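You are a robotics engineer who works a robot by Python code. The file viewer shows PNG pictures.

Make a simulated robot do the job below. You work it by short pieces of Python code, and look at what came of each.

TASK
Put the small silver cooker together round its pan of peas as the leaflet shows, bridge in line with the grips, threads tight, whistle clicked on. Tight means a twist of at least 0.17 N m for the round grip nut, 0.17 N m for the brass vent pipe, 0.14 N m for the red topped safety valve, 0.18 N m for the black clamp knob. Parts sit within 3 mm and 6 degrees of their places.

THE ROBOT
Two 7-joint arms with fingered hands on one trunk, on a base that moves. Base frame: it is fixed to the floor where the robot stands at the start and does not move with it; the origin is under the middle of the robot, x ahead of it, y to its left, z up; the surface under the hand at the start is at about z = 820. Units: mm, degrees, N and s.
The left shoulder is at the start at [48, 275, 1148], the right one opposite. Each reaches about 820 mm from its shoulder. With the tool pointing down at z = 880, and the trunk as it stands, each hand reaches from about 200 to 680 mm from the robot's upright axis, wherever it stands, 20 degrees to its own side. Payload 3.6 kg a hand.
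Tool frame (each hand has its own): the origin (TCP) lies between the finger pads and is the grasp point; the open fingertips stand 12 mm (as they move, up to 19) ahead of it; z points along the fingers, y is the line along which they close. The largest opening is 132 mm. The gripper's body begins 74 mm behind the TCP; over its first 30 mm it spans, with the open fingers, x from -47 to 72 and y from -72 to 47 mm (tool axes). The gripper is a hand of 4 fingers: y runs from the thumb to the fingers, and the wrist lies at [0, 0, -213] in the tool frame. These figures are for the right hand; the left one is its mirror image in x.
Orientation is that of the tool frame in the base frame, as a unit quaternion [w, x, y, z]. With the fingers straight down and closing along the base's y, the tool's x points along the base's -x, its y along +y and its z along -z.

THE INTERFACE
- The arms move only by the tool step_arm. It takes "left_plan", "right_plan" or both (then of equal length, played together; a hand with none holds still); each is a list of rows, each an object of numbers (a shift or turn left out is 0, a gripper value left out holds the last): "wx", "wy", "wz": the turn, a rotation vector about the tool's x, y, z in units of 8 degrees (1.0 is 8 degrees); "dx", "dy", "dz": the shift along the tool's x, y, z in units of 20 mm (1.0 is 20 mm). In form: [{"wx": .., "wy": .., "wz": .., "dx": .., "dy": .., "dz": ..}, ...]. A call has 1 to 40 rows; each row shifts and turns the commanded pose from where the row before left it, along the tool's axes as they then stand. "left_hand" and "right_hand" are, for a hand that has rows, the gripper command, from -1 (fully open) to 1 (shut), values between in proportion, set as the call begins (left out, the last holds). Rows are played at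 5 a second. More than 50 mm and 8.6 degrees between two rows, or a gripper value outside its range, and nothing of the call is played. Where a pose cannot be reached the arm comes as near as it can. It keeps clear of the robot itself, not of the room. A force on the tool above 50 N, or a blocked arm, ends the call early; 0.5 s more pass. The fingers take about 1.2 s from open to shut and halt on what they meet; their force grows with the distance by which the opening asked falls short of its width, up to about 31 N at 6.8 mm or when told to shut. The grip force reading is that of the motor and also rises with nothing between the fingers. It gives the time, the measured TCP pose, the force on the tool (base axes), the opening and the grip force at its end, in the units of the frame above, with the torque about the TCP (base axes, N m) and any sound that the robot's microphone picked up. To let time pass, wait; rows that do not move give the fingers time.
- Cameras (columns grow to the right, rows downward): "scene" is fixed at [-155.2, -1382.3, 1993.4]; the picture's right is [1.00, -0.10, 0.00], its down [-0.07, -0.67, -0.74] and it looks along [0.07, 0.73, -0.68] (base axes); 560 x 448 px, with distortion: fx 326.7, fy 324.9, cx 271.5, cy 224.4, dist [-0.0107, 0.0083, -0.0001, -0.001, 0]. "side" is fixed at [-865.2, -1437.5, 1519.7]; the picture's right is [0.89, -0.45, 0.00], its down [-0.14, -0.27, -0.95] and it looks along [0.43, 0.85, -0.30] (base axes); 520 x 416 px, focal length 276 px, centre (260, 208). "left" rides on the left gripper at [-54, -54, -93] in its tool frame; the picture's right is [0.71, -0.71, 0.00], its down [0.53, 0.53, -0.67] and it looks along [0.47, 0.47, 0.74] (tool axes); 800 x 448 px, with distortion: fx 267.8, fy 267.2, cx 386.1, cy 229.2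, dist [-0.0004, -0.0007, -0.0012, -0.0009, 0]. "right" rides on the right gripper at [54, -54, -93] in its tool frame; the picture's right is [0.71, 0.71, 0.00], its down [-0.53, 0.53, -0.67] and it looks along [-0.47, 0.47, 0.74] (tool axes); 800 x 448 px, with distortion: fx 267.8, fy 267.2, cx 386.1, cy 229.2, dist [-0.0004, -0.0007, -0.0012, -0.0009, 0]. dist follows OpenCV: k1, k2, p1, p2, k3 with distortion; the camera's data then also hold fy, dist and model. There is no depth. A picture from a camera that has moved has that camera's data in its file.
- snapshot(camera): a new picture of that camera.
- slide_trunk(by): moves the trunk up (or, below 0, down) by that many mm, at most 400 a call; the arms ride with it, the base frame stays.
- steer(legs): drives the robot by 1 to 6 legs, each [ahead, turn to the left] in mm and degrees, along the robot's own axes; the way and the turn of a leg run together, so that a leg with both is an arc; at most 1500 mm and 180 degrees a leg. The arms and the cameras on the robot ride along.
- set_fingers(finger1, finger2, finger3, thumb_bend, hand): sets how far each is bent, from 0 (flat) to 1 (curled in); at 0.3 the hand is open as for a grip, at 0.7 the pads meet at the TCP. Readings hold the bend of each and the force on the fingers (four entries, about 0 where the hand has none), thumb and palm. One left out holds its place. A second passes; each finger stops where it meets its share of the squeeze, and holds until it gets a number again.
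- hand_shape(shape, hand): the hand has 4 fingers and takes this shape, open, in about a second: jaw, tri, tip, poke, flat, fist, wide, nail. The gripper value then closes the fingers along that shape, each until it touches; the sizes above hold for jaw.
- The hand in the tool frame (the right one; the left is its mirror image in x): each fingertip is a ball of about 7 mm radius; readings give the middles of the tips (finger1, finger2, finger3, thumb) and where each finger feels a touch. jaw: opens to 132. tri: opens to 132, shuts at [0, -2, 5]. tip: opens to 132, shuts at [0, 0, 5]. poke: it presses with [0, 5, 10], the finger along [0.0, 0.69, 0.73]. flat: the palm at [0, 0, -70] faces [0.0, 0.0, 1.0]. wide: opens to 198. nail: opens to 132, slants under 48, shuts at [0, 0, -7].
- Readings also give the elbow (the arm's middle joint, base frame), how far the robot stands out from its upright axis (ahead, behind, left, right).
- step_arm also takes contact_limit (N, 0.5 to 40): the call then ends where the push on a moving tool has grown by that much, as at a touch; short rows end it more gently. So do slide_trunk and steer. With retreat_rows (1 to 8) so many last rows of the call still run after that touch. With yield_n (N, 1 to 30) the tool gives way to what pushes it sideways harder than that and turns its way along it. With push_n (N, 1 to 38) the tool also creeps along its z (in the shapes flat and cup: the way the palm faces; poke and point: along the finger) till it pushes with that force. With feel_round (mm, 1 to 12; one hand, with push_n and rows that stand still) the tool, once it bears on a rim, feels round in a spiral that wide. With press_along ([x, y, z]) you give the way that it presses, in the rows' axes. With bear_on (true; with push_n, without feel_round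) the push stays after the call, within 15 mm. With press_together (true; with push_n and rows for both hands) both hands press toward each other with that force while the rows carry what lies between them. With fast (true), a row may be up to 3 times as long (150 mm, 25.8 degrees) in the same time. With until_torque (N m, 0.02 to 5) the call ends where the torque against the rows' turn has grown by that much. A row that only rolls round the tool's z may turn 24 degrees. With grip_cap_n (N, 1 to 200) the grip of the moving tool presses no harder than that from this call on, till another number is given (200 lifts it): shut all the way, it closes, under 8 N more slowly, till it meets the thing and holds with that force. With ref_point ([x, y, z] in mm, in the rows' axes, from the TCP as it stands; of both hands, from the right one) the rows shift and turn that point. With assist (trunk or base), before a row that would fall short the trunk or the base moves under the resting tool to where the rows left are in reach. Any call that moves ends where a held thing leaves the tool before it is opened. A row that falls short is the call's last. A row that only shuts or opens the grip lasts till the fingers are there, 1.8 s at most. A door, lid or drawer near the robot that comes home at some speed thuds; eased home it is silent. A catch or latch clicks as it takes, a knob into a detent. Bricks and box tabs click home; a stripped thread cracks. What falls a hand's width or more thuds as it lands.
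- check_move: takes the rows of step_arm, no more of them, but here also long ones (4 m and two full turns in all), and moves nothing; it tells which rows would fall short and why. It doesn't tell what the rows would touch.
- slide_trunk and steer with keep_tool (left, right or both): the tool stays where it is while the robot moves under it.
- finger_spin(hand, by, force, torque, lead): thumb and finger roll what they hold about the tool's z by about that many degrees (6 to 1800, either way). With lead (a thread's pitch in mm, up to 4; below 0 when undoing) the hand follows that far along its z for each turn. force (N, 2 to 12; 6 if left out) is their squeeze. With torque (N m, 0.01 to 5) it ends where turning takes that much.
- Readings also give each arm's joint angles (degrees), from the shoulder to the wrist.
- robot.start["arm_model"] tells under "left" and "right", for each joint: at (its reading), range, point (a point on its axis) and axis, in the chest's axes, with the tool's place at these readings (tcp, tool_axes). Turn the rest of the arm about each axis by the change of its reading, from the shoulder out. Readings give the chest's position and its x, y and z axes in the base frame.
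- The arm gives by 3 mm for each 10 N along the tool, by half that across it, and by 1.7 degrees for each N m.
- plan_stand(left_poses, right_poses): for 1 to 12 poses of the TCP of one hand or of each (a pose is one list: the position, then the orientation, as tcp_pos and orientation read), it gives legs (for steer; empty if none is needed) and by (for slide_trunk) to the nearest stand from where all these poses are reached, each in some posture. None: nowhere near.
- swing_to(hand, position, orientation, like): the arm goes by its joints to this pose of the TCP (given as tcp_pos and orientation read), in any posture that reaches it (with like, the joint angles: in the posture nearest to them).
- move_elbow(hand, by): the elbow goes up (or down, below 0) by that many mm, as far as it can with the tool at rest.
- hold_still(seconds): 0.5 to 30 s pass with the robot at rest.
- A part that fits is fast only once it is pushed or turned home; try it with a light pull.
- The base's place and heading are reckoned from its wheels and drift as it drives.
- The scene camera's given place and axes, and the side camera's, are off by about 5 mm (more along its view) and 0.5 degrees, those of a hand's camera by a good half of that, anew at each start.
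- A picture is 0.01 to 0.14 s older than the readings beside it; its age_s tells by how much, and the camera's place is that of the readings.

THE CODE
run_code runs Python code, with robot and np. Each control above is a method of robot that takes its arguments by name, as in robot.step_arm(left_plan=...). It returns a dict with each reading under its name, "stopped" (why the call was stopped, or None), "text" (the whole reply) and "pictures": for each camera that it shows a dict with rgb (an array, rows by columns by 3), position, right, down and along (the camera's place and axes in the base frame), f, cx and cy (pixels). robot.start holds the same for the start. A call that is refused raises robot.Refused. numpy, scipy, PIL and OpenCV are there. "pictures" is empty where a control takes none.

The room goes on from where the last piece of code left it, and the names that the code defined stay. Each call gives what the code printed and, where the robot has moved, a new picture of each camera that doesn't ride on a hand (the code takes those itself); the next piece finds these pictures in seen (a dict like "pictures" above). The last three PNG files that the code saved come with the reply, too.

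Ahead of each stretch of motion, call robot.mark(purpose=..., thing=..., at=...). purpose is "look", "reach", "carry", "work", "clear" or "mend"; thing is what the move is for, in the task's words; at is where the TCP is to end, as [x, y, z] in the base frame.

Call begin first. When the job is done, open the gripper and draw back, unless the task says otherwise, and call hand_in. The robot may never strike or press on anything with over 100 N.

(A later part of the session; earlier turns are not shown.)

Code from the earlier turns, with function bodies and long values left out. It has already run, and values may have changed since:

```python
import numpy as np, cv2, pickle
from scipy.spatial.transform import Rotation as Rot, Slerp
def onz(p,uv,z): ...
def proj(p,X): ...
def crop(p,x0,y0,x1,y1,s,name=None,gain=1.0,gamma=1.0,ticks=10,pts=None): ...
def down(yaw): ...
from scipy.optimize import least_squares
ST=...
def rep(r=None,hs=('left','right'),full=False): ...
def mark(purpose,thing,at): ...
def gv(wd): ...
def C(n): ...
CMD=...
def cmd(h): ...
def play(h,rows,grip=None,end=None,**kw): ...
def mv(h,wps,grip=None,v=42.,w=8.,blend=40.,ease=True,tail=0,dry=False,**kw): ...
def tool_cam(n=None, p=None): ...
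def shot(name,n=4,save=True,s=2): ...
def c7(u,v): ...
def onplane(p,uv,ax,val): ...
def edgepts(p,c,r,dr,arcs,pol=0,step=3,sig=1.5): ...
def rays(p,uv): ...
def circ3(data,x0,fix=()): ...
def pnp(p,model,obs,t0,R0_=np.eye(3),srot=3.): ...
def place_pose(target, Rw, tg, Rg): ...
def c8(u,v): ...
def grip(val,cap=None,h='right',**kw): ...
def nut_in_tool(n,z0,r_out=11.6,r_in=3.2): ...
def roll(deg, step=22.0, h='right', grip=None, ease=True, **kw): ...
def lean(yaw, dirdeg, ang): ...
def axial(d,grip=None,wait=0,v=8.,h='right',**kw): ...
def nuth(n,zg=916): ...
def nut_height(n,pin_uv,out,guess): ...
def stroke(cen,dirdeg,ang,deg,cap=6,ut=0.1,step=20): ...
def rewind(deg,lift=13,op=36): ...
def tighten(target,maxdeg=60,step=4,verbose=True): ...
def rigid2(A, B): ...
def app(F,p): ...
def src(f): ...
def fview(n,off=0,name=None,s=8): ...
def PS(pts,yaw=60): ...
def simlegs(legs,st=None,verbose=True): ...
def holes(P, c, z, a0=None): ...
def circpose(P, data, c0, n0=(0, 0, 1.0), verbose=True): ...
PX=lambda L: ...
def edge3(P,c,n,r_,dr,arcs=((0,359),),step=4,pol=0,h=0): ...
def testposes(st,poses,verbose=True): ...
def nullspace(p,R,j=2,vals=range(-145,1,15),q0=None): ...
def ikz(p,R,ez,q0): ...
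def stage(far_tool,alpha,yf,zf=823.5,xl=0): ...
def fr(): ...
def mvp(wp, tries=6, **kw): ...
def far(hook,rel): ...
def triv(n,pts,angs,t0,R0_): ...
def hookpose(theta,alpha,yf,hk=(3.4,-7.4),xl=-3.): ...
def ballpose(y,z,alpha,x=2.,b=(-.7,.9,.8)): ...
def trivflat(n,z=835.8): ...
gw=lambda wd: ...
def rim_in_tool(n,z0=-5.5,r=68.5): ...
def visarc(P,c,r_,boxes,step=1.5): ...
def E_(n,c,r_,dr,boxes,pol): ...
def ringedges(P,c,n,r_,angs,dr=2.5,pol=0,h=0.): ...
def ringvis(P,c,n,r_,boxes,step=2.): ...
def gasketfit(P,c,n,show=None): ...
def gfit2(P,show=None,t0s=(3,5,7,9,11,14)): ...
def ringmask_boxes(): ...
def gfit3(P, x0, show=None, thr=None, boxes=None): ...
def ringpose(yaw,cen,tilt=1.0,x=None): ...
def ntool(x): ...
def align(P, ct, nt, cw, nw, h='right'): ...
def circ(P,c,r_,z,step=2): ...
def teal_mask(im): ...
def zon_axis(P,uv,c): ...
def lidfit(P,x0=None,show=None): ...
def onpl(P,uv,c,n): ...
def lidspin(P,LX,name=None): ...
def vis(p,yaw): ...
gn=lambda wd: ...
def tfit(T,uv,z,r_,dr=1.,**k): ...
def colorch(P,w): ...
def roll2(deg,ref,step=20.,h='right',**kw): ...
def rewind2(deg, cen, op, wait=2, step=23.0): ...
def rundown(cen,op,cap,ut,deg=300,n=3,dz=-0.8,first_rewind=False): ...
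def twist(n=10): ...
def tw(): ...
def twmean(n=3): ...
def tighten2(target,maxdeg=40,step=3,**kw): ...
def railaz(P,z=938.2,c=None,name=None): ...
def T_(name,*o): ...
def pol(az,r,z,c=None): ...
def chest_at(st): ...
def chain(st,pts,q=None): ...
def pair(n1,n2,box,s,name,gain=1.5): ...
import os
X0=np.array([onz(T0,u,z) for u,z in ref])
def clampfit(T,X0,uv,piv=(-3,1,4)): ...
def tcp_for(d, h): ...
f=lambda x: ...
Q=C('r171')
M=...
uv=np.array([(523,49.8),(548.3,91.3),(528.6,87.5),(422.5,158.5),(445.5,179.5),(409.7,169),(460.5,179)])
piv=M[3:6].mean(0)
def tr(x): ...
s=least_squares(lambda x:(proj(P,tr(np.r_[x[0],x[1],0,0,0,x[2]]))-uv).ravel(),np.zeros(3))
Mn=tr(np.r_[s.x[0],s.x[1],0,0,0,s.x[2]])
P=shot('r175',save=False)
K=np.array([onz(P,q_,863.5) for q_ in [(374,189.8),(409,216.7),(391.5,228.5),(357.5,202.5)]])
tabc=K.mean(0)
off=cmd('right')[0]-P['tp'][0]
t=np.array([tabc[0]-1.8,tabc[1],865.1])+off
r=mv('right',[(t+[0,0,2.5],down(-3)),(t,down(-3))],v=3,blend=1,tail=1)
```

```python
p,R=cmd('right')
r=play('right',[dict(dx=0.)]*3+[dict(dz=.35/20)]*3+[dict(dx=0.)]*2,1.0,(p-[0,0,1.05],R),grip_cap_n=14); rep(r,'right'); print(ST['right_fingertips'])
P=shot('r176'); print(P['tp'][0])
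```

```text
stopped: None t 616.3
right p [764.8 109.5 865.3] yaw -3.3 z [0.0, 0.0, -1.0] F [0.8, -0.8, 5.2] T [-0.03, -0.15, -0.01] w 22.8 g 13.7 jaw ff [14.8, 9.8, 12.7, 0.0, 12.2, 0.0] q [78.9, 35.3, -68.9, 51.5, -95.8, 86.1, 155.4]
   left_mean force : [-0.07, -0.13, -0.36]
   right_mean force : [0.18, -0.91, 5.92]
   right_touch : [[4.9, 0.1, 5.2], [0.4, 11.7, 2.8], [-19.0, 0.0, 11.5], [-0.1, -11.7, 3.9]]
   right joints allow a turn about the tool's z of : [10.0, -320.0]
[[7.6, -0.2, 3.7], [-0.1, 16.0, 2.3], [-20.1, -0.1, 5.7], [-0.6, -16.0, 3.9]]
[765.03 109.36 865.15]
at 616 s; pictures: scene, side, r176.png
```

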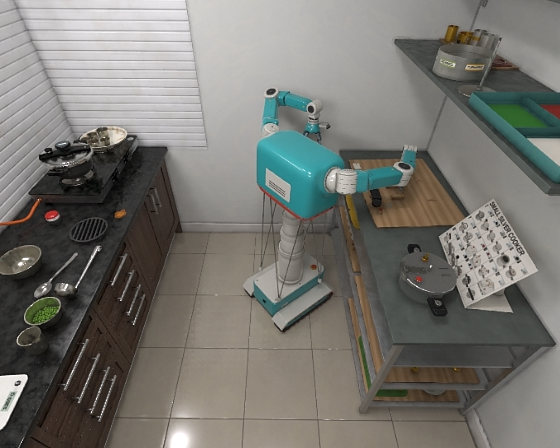

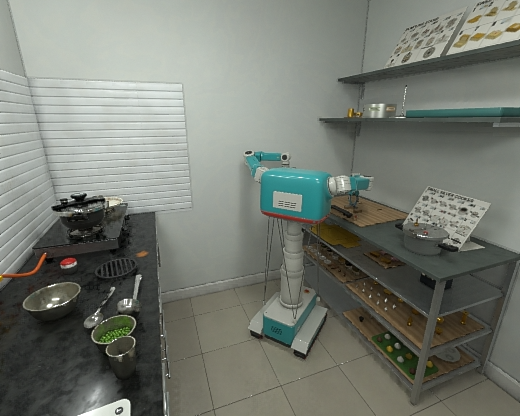

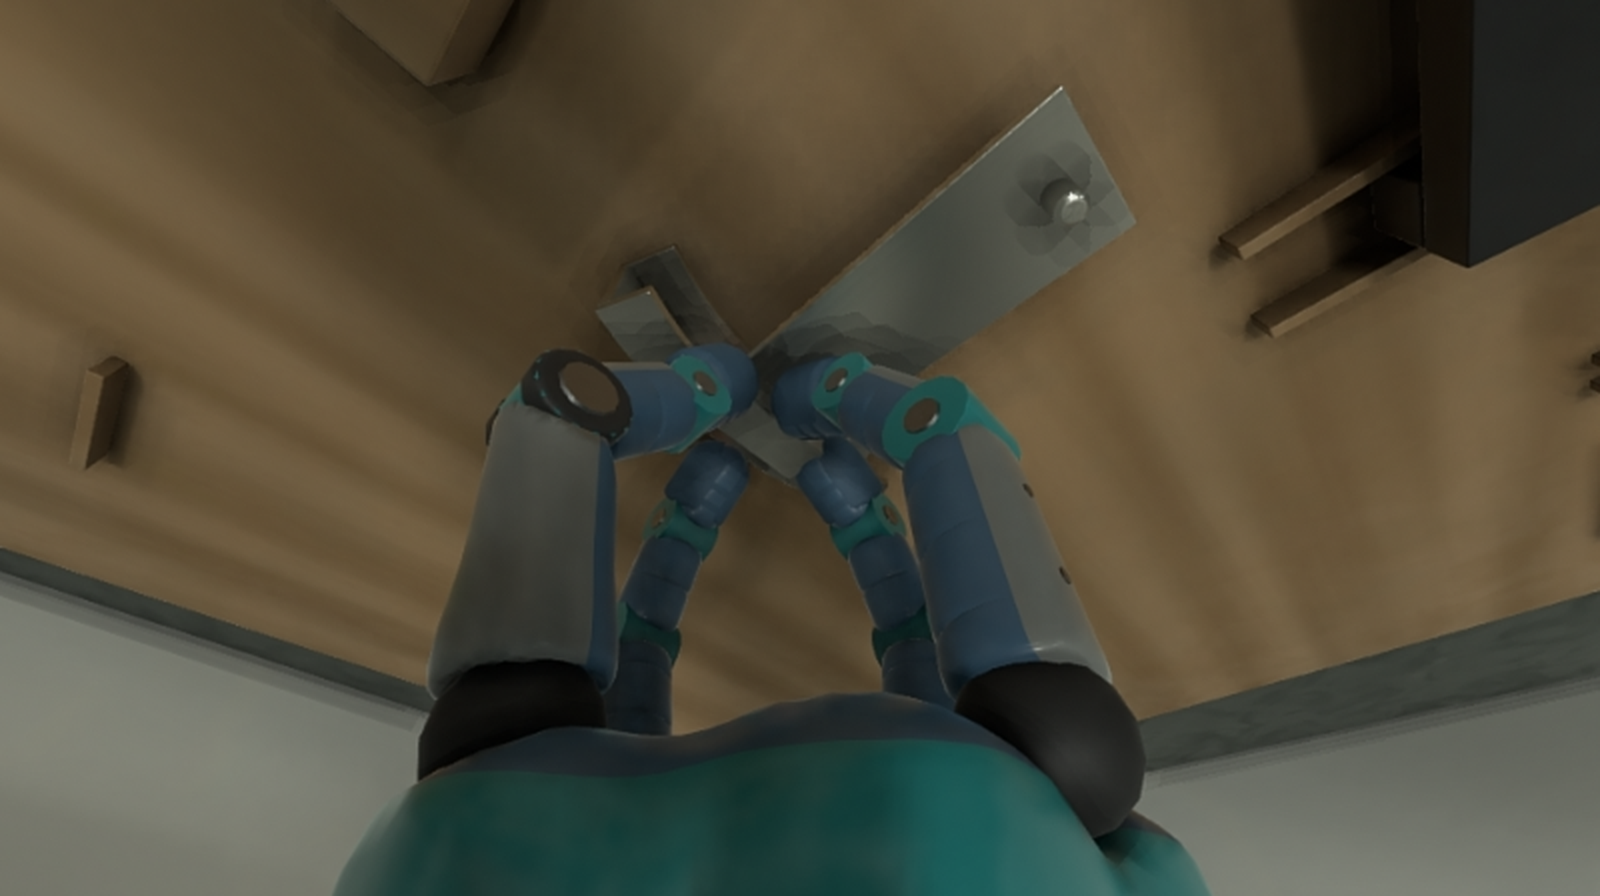

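```python
T1=tool_cam('r176')
pair('r173','r176',(500,35,575,125),10,'b.png'); pair('r173','r176',(285,115,365,190),10,'a.png'); os.remove('t1.png')
```

```text
at 616 s; pictures: b.png, a.png
```

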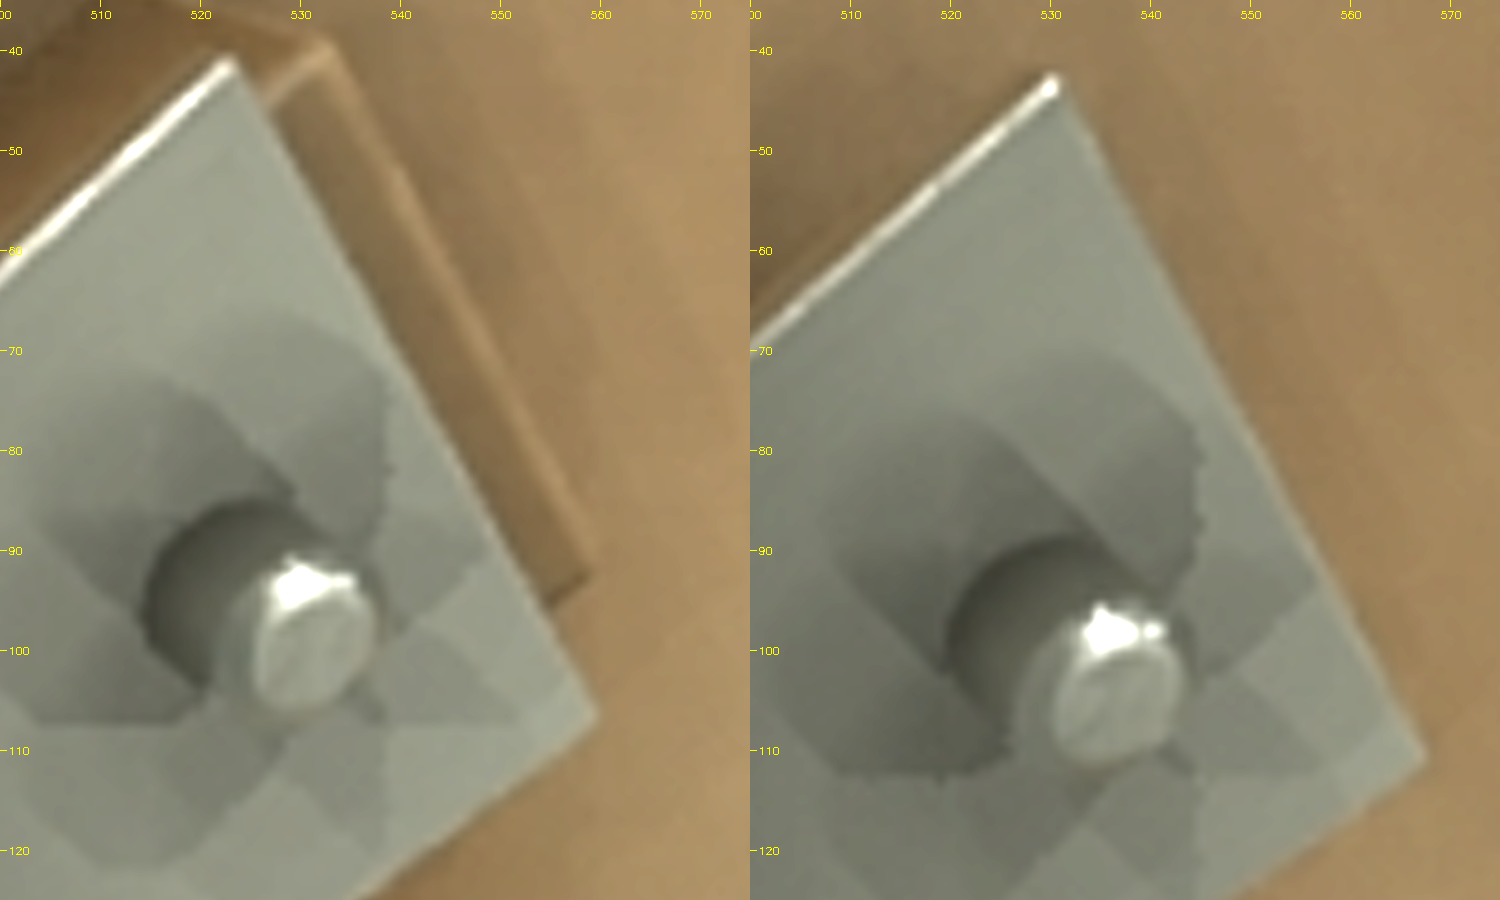

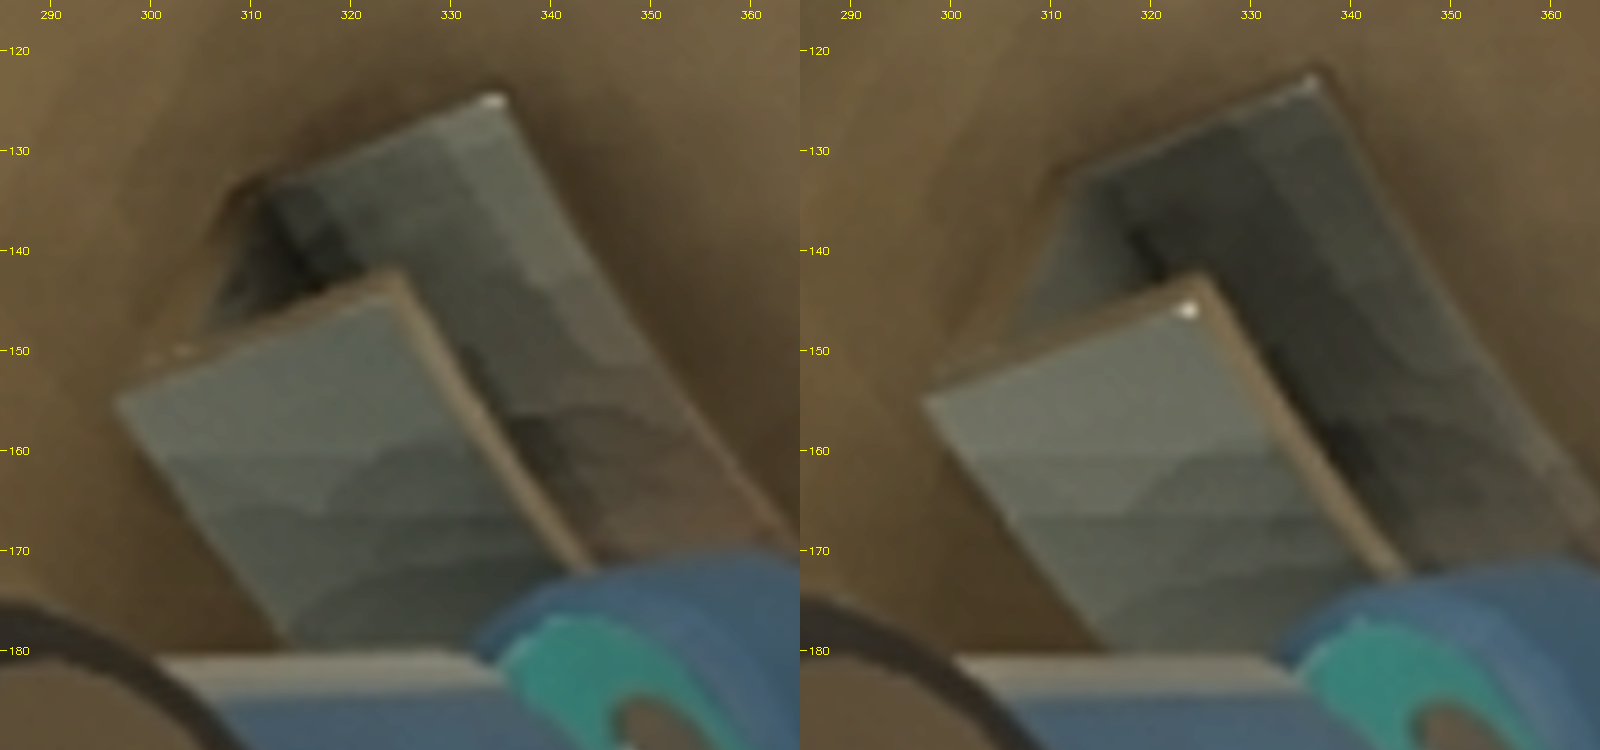

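```python
X=clampfit(tool_cam('r173'),X0,[(523.3,41.8),(560,106.3),(531.4,100.1),(296.4,155.3),(323.4,145.4),(335.4,124.6)]); print(X)
X=clampfit(T1,X0,[(531,43.8),(567.7,110.8),(536.6,105.4),(297,155),(324.2,146.2),(337.3,122.3)]); print(X)
```

```text
shift [ 1.13 -0.67 -0.12] turn [-0.66 -0.58  0.07] res 0.48
[[ 77.64 -14.4   13.65]
 [ 77.98  15.02  13.31]
 [ 70.06   0.5    5.4 ]
 [-10.37 -45.38  13.12]
 [  1.51 -39.89  13.18]
 [  2.42 -38.85  36.68]]
shift [ 0.99 -0.4  -0.29] turn [0.05 3.06 0.08] res 0.56
[[ 77.95 -14.23   8.24]
 [ 78.28  15.19   8.25]
 [ 69.87   0.76   0.67]
 [ -9.94 -45.23  12.91]
 [  1.92 -39.73  12.29]
 [  4.32 -38.99  35.69]]
at 616 s; pictures: none, as the robot has not moved
```

```python
p,R=cmd('right')
r=play('right',[dict(dx=0.),dict(dz=-1./20),dict(dz=-.9/20)]+[dict(dx=0.)]*4,1.0,(p+[0,0,1.9],R),grip_cap_n=4); rep(r,'right'); print(ST['right_fingertips'])
P=shot('r177'); print(P['tp'][0])
```

```text
stopped: None t 618.2
right p [764.6 108.4 865.1] yaw -3.2 z [-0.002, 0.0, -1.0] F [-0.7, 0.3, 1.1] T [0.03, -0.01, 0.01] w 21.4 g 3.1 jaw ff [1.7, 1.0, 0.1, 0.1, 1.4, 0.0] q [78.9, 35.2, -68.8, 51.4, -95.6, 86.3, 155.3]
   left_mean force : [-0.26, 0.01, 0.05]
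   right_mean force : [0.06, -0.39, 0.43]
   right_touch : [[4.0, 0.7, 5.8], [0.2, 12.9, 4.0], None, [-0.1, -11.4, 5.0]]
   right joints allow a turn about the tool's z of : [10.0, -320.0]
[[9.0, -0.7, 5.5], [0.0, 17.7, 4.5], [-14.0, 0.0, 3.0], [-0.1, -16.9, 5.1]]
[764.1  108.39 865.51]
at 618 s; pictures: scene, side, r177.png
```

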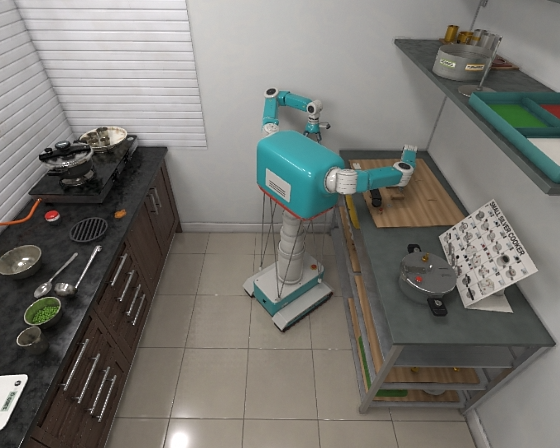

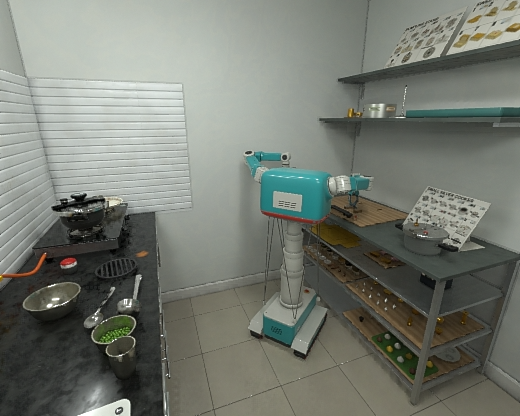

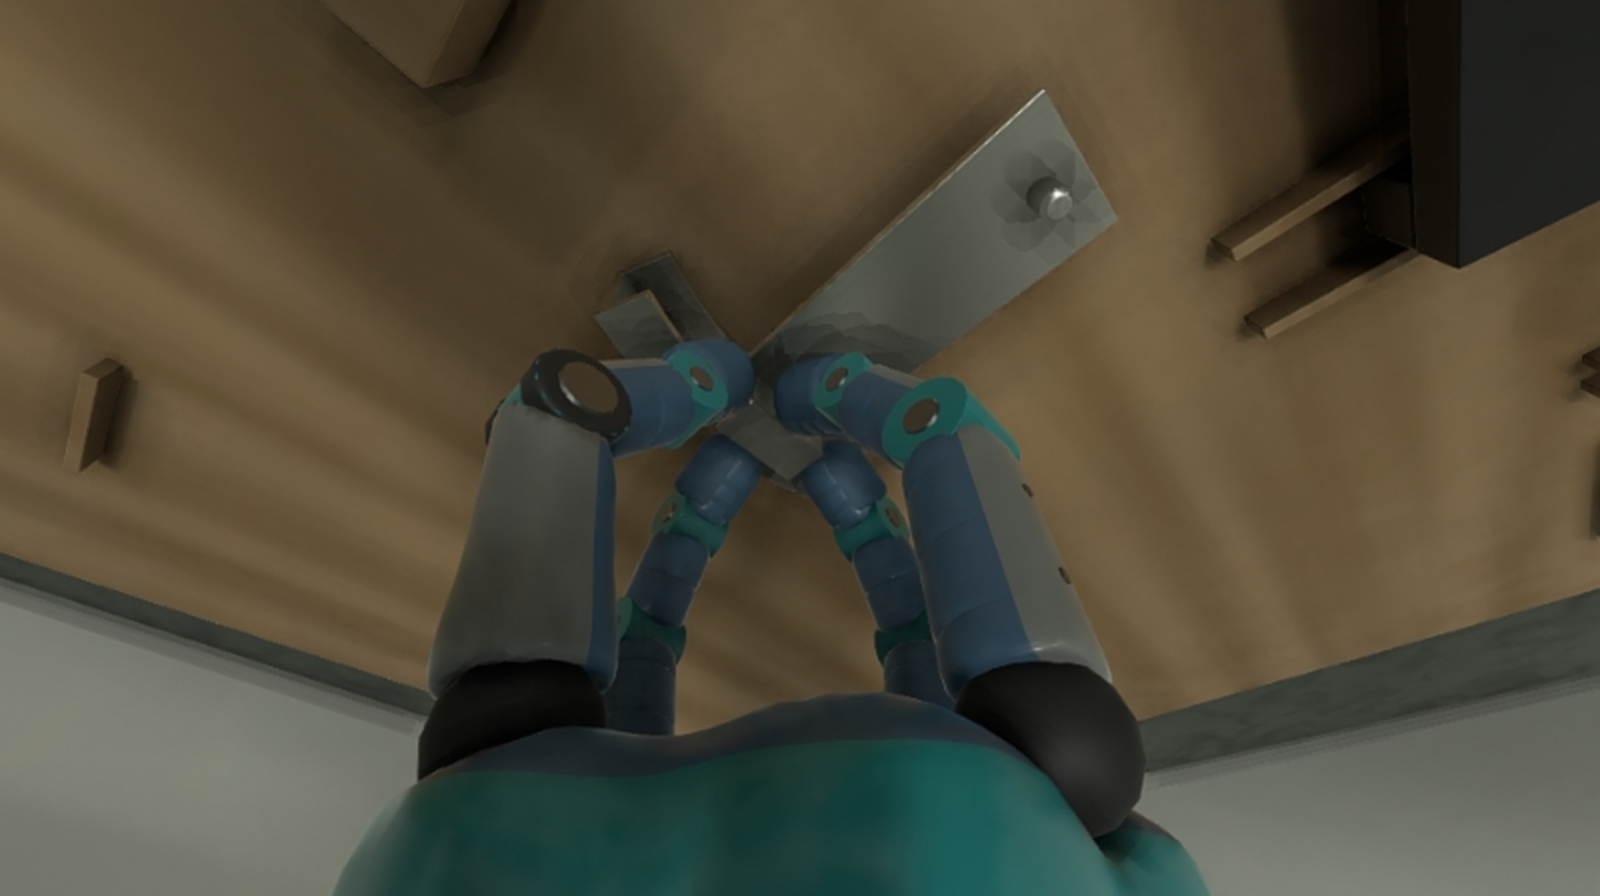

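```python
p,R=cmd('right')
r=play('right',[dict(dz=.9/20),dict(dz=.6/20)],1.0,(p-[0,0,1.5],R),grip_cap_n=4); rep(r,'right'); print(ST['right_fingertips'])
p,R=cmd('right')
r=play('right',[dict(dz=.3/20),dict(dz=.3/20),dict(dx=0.),dict(dx=0.)],1.0,(p-[0,0,.6],R),grip_cap_n=10); rep(r,'right'); print(ST['right_fingertips'])
P=shot('r178'); print(P['tp'][0])
```

```text
stopped: None t 618.9
right p [764.8 108.2 865. ] yaw -3.2 z [-0.002, 0.0, -1.0] F [-1.0, 0.7, 1.8] T [-0.01, 0.01, 0.0] w 21.0 g 2.8 jaw ff [3.3, 1.0, 0.2, 0.0, 1.5, 0.0] q [78.9, 35.2, -68.8, 51.3, -95.5, 86.2, 155.2]
   right_touch : [[4.4, -0.1, 7.7], [-0.1, 12.6, 3.7], None, [0.4, -11.6, 4.9]]
   right joints allow a turn about the tool's z of : [10.0, -320.0]
[[9.0, -0.7, 5.5], [0.0, 17.7, 4.5], [-14.0, 0.0, 3.0], [-0.1, -16.9, 5.1]]
stopped: None t 620.1
right p [763.7 109.2 864.9] yaw -3.3 z [-0.002, 0.0, -1.0] F [0.7, -0.5, 3.0] T [0.0, 0.03, -0.01] w 20.9 g 9.9 jaw ff [8.8, 7.3, 6.3, 0.0, 7.8, 0.0] q [78.8, 35.2, -68.8, 51.2, -95.6, 86.2, 155.2]
   left_mean force : [0.2, 0.19, 0.21]
   right_mean force : [0.36, -0.8, 2.5]
   right_touch : [[4.3, 0.1, 5.8], [0.3, 13.0, 2.9], [-8.6, 0.4, 2.5], [0.0, -11.7, 4.3]]
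   right joints allow a turn about the tool's z of : [10.0, -320.0]
[[7.0, 0.3, 4.2], [0.7, 17.6, 3.1], [-12.4, -0.1, 2.8], [0.3, -16.0, 3.9]]
[763.77 109.22 865.2 ]
at 620 s; pictures: scene, side, r178.png
```

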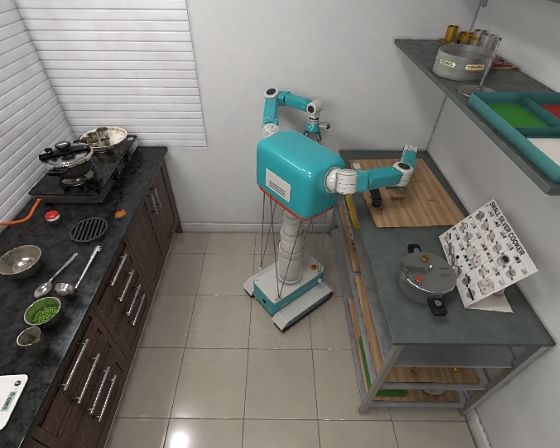

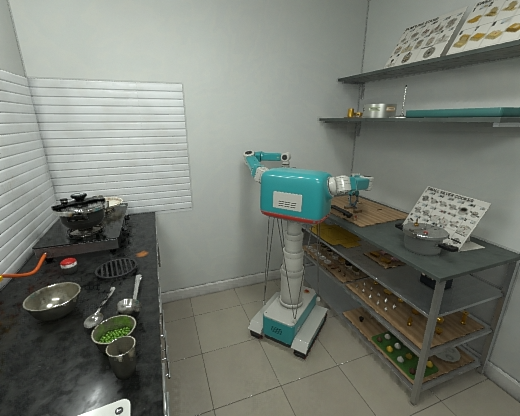

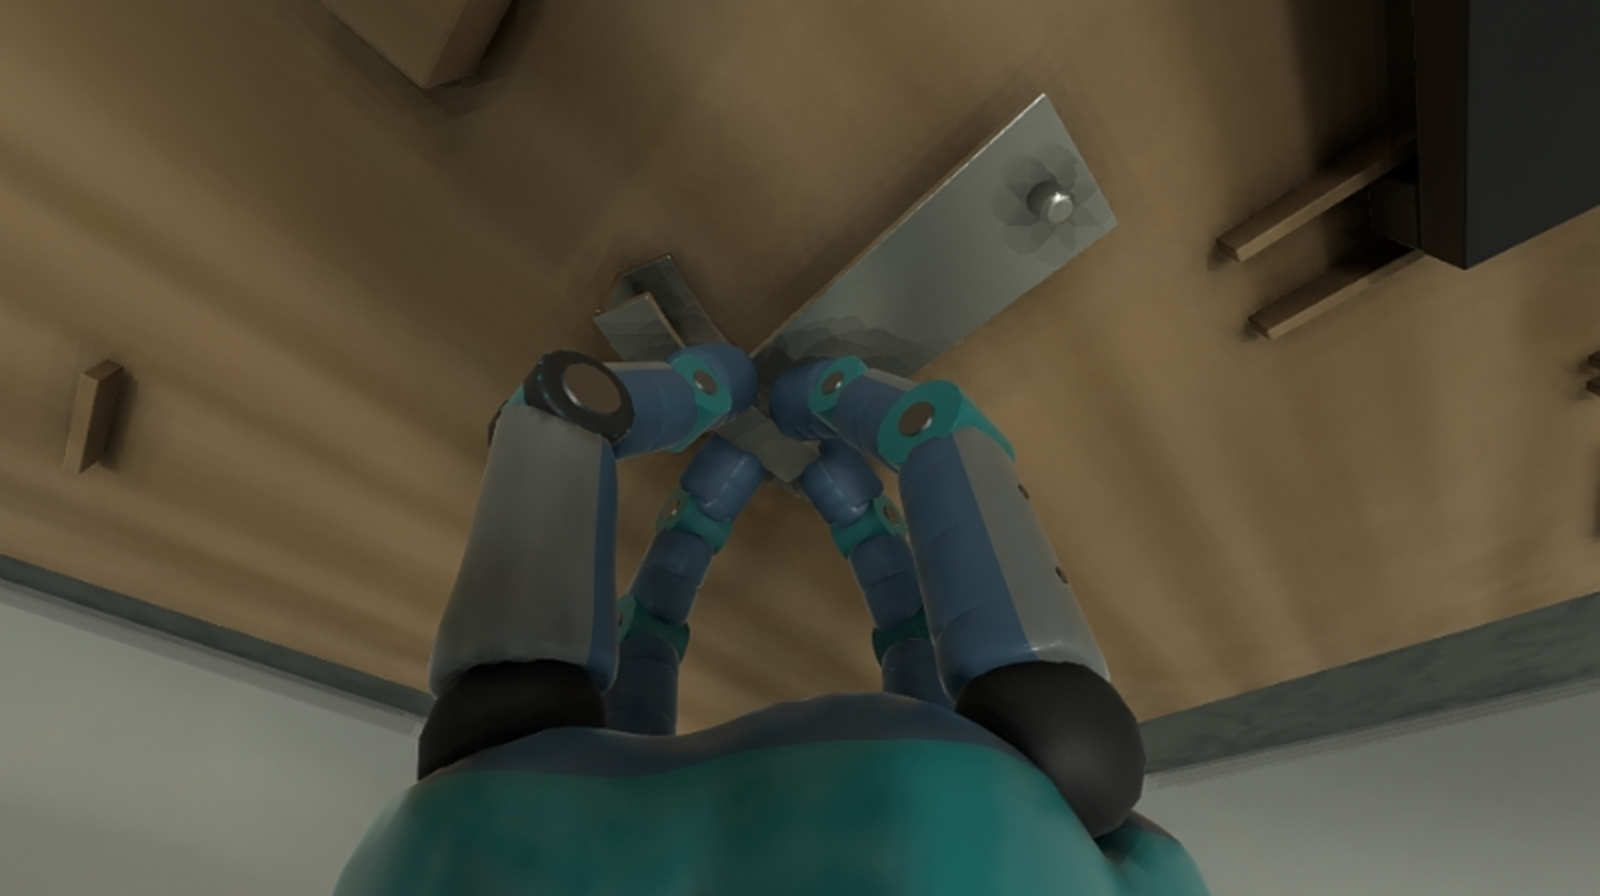

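```python
p,R=cmd('right')
mark('carry','clamp',pol(350,90,950.5))
r=mv('right',[(p+[0,0,17],R)],v=5,tail=1); rep(r,'right'); print(ST['right_fingertips'])
P=shot('r179',save=False); print(P['tp'][0])
pair('r178','r179',(500,35,575,125),10,'b.png'); pair('r178','r179',(285,115,365,190),10,'a.png'); os.remove('t1.png')
```

```text
-> off target by [-0.2   1.3   0.61] [ 0.    0.11 -0.32]
stopped: None t 621.8
right p [763.9 107.8 881.2] yaw -3.3 z [-0.002, 0.0, -1.0] F [-0.1, 0.6, -1.3] T [0.01, 0.01, 0.01] w 20.9 g 10.3 jaw ff [6.4, 8.0, 5.6, 0.0, 7.6, 0.1] q [80.0, 36.2, -68.4, 52.6, -95.0, 87.8, 155.9]
   right_touch : [[3.1, 0.8, 4.4], [0.6, 13.4, 2.7], [-9.4, -0.3, 3.4], [0.1, -10.8, 4.2]]
   right joints allow a turn about the tool's z of : [10.0, -320.0]
[[8.2, -0.6, 3.6], [0.7, 17.6, 3.1], [-12.4, -0.1, 2.8], [0.3, -16.0, 3.9]]
[763.2  108.34 880.87]
at 622 s; pictures: scene, side, b.png, a.png
```

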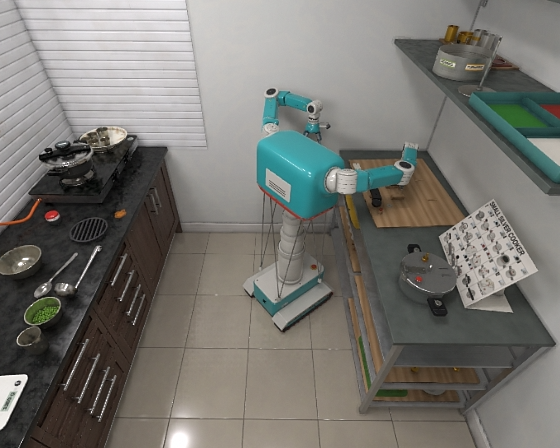

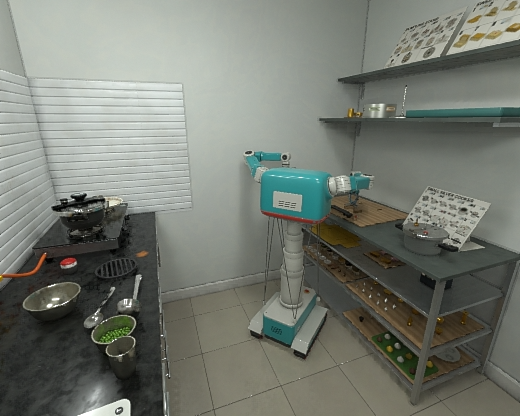

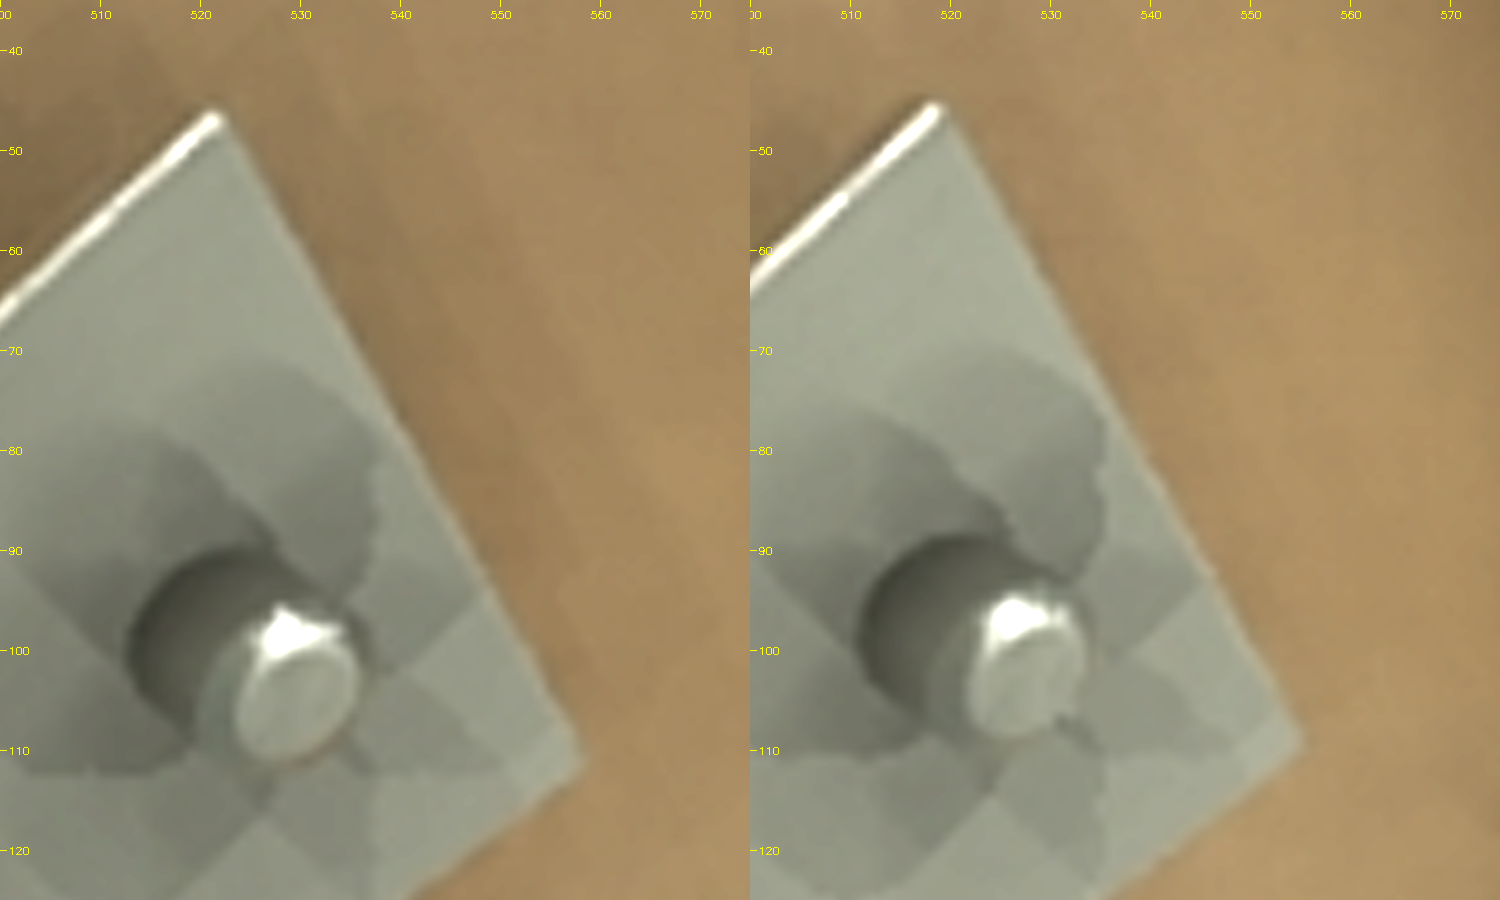

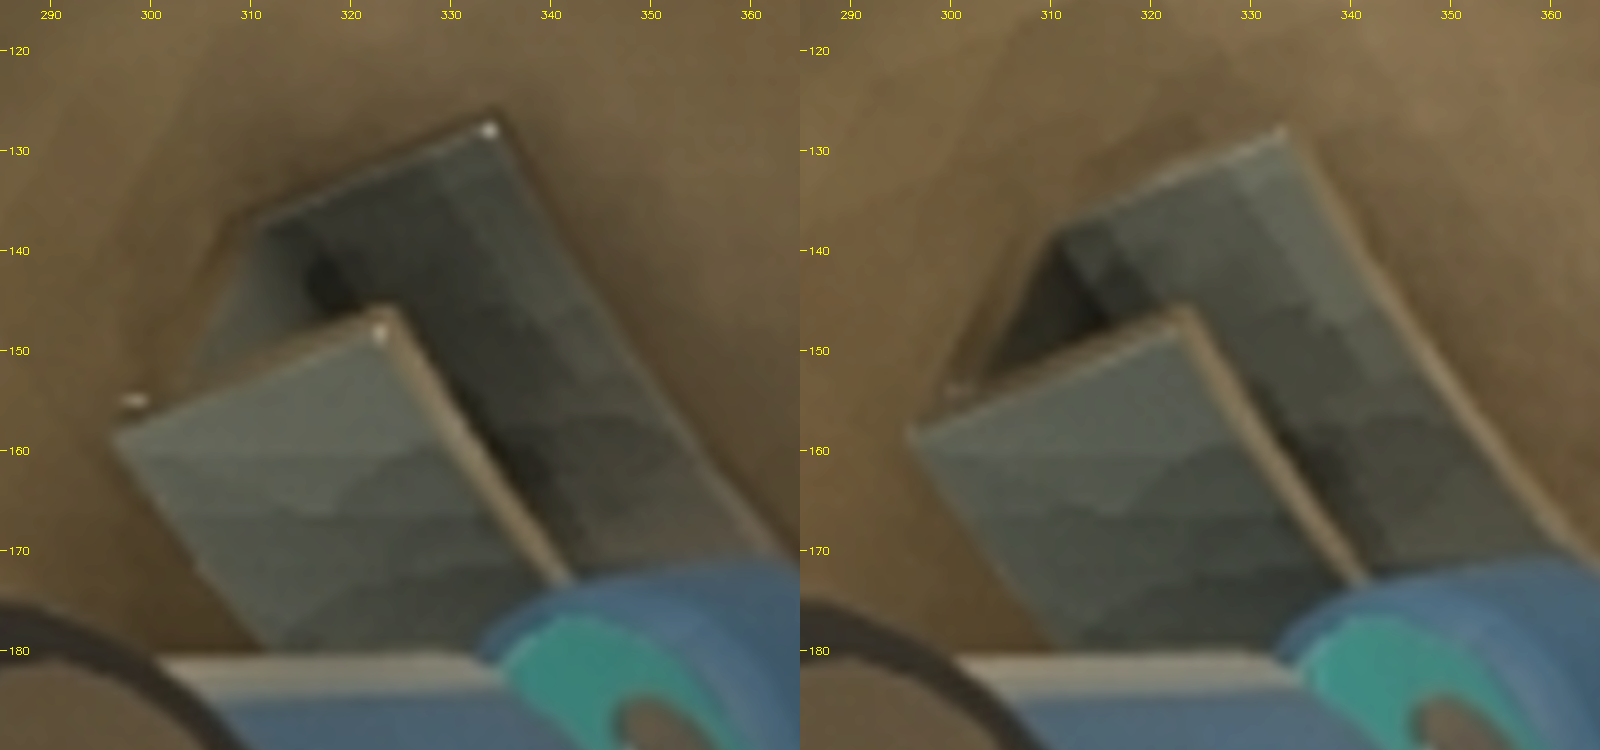

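```python
p,R=cmd('right')
r=mv('right',[([760,50,905],down(-4)),([742,-290,912],down(-8))],v=40,blend=40); rep(r,'right'); print(ST['right_fingertips'])
P=shot('r180',n=2,save=False); print(P['tp'][0])
pair('r179','r180',(500,35,575,125),10,'b.png'); pair('r179','r180',(285,115,365,190),10,'a.png'); os.remove('t1.png')
```

```text
-> off target by [-0.6  2.9  1.1] [ 0.02  0.23 -0.02]
stopped: None t 624.7
right p [ 741.4 -287.1  913.1] yaw -8.0 z [-0.004, 0.0, -1.0] F [-0.3, -0.8, 0.2] T [0.01, 0.03, 0.03] w 20.4 g 10.1 jaw ff [6.0, 8.1, 5.6, 0.0, 7.2, 0.1] q [51.2, 100.4, -60.8, 96.3, -78.4, 75.8, 138.5]
   right_touch : [[2.7, 0.0, 3.7], [0.0, 12.9, 2.4], [-9.0, 0.4, 3.5], [0.3, -11.6, 3.1]]
   right joints allow a turn about the tool's z of : [30.0, -310.0]
[[6.8, 0.8, 4.0], [0.7, 17.6, 3.1], [-12.4, -0.1, 2.8], [0.3, -16.0, 3.9]]
[ 741.34 -287.01  912.98]
at 625 s; pictures: scene, side, b.png, a.png
```

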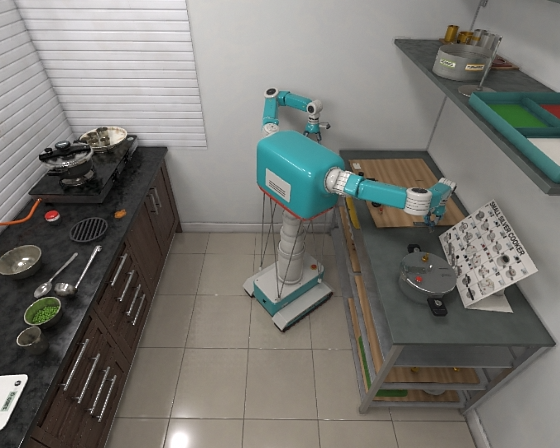

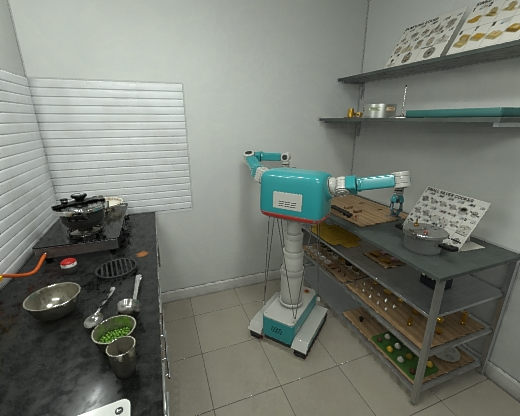

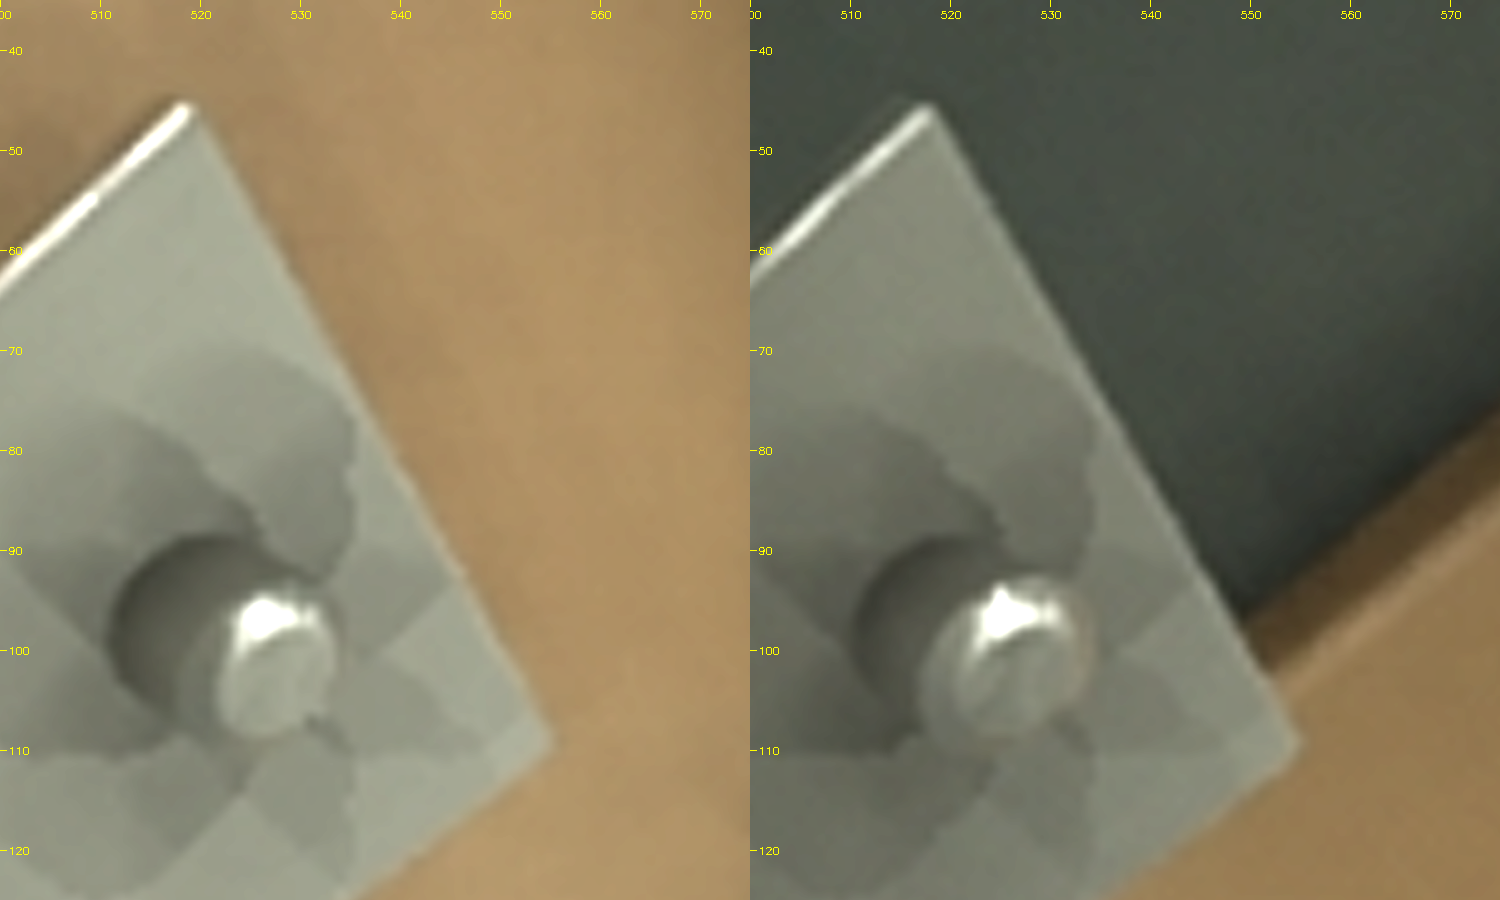

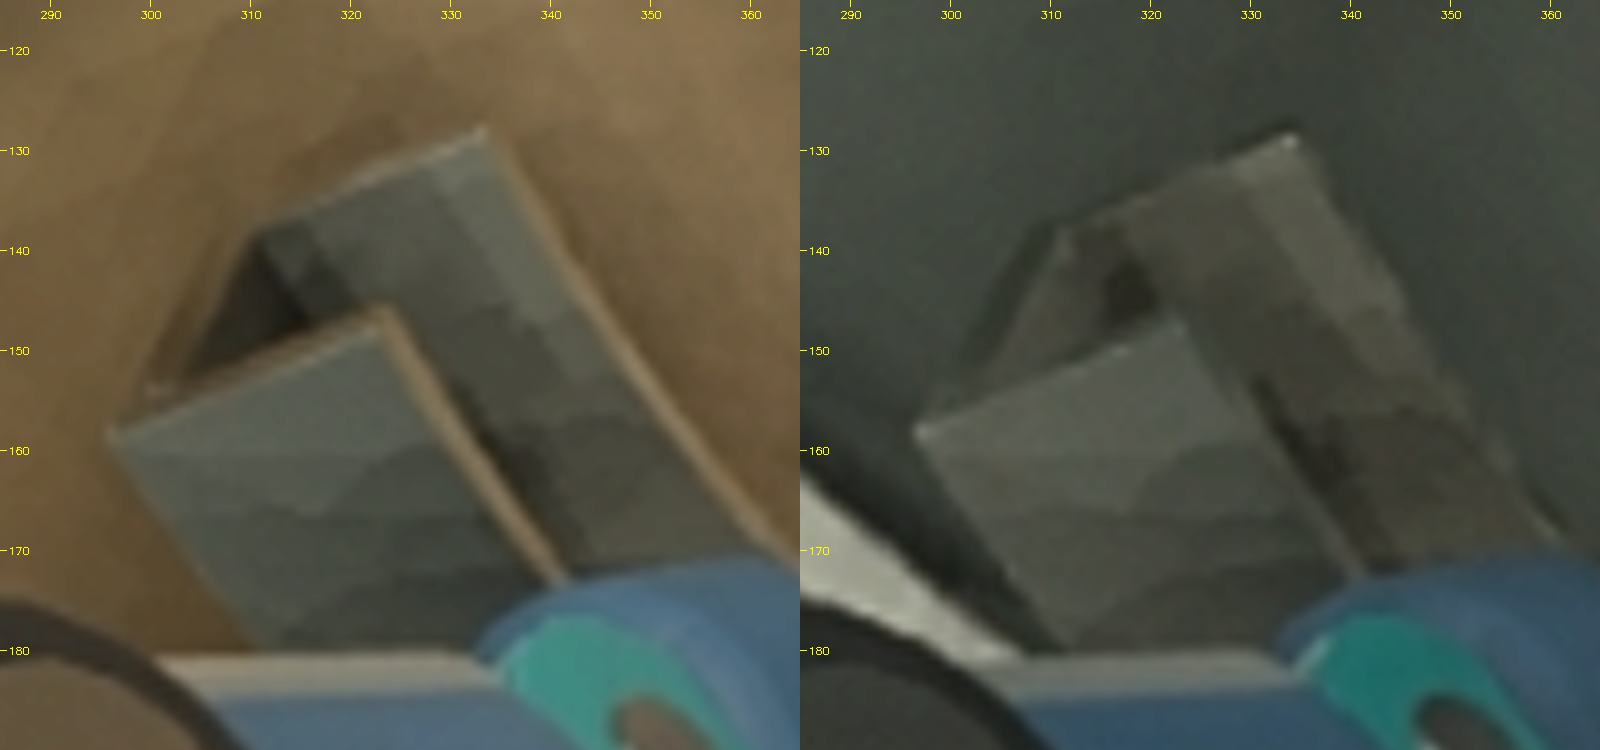

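```python
Rl=Rot.from_rotvec(np.radians([0,1.3,0])).as_matrix()
r=mv('right',[([712,-470,992],down(-10)),(pol(350,106,982),down(-10.5)@Rl)],v=38,blend=60); rep(r,'right')
P=shot('r181')
```

```text
-> off target by [-1.79  1.01 -0.6 ] [-0.36 -0.12  0.29]
stopped: None t 627.5
right p [ 679.4 -609.8  981.4] yaw -10.2 z [-0.02, -0.002, -1.0] F [0.6, 0.6, -0.8] T [0.01, 0.0, -0.01] w 20.7 g 10.2 jaw ff [6.3, 8.2, 6.0, 0.0, 7.6, 0.0] q [41.3, 120.0, -82.0, 60.0, -46.0, 75.5, 76.9]
   right_touch : [[2.7, -0.3, 4.3], [-0.2, 12.9, 3.4], [-8.7, -0.3, 2.7], [-0.3, -10.4, 3.0]]
   right joints allow a turn about the tool's z of : [90.0, -250.0]
at 628 s; pictures: scene, side, r181.png
```

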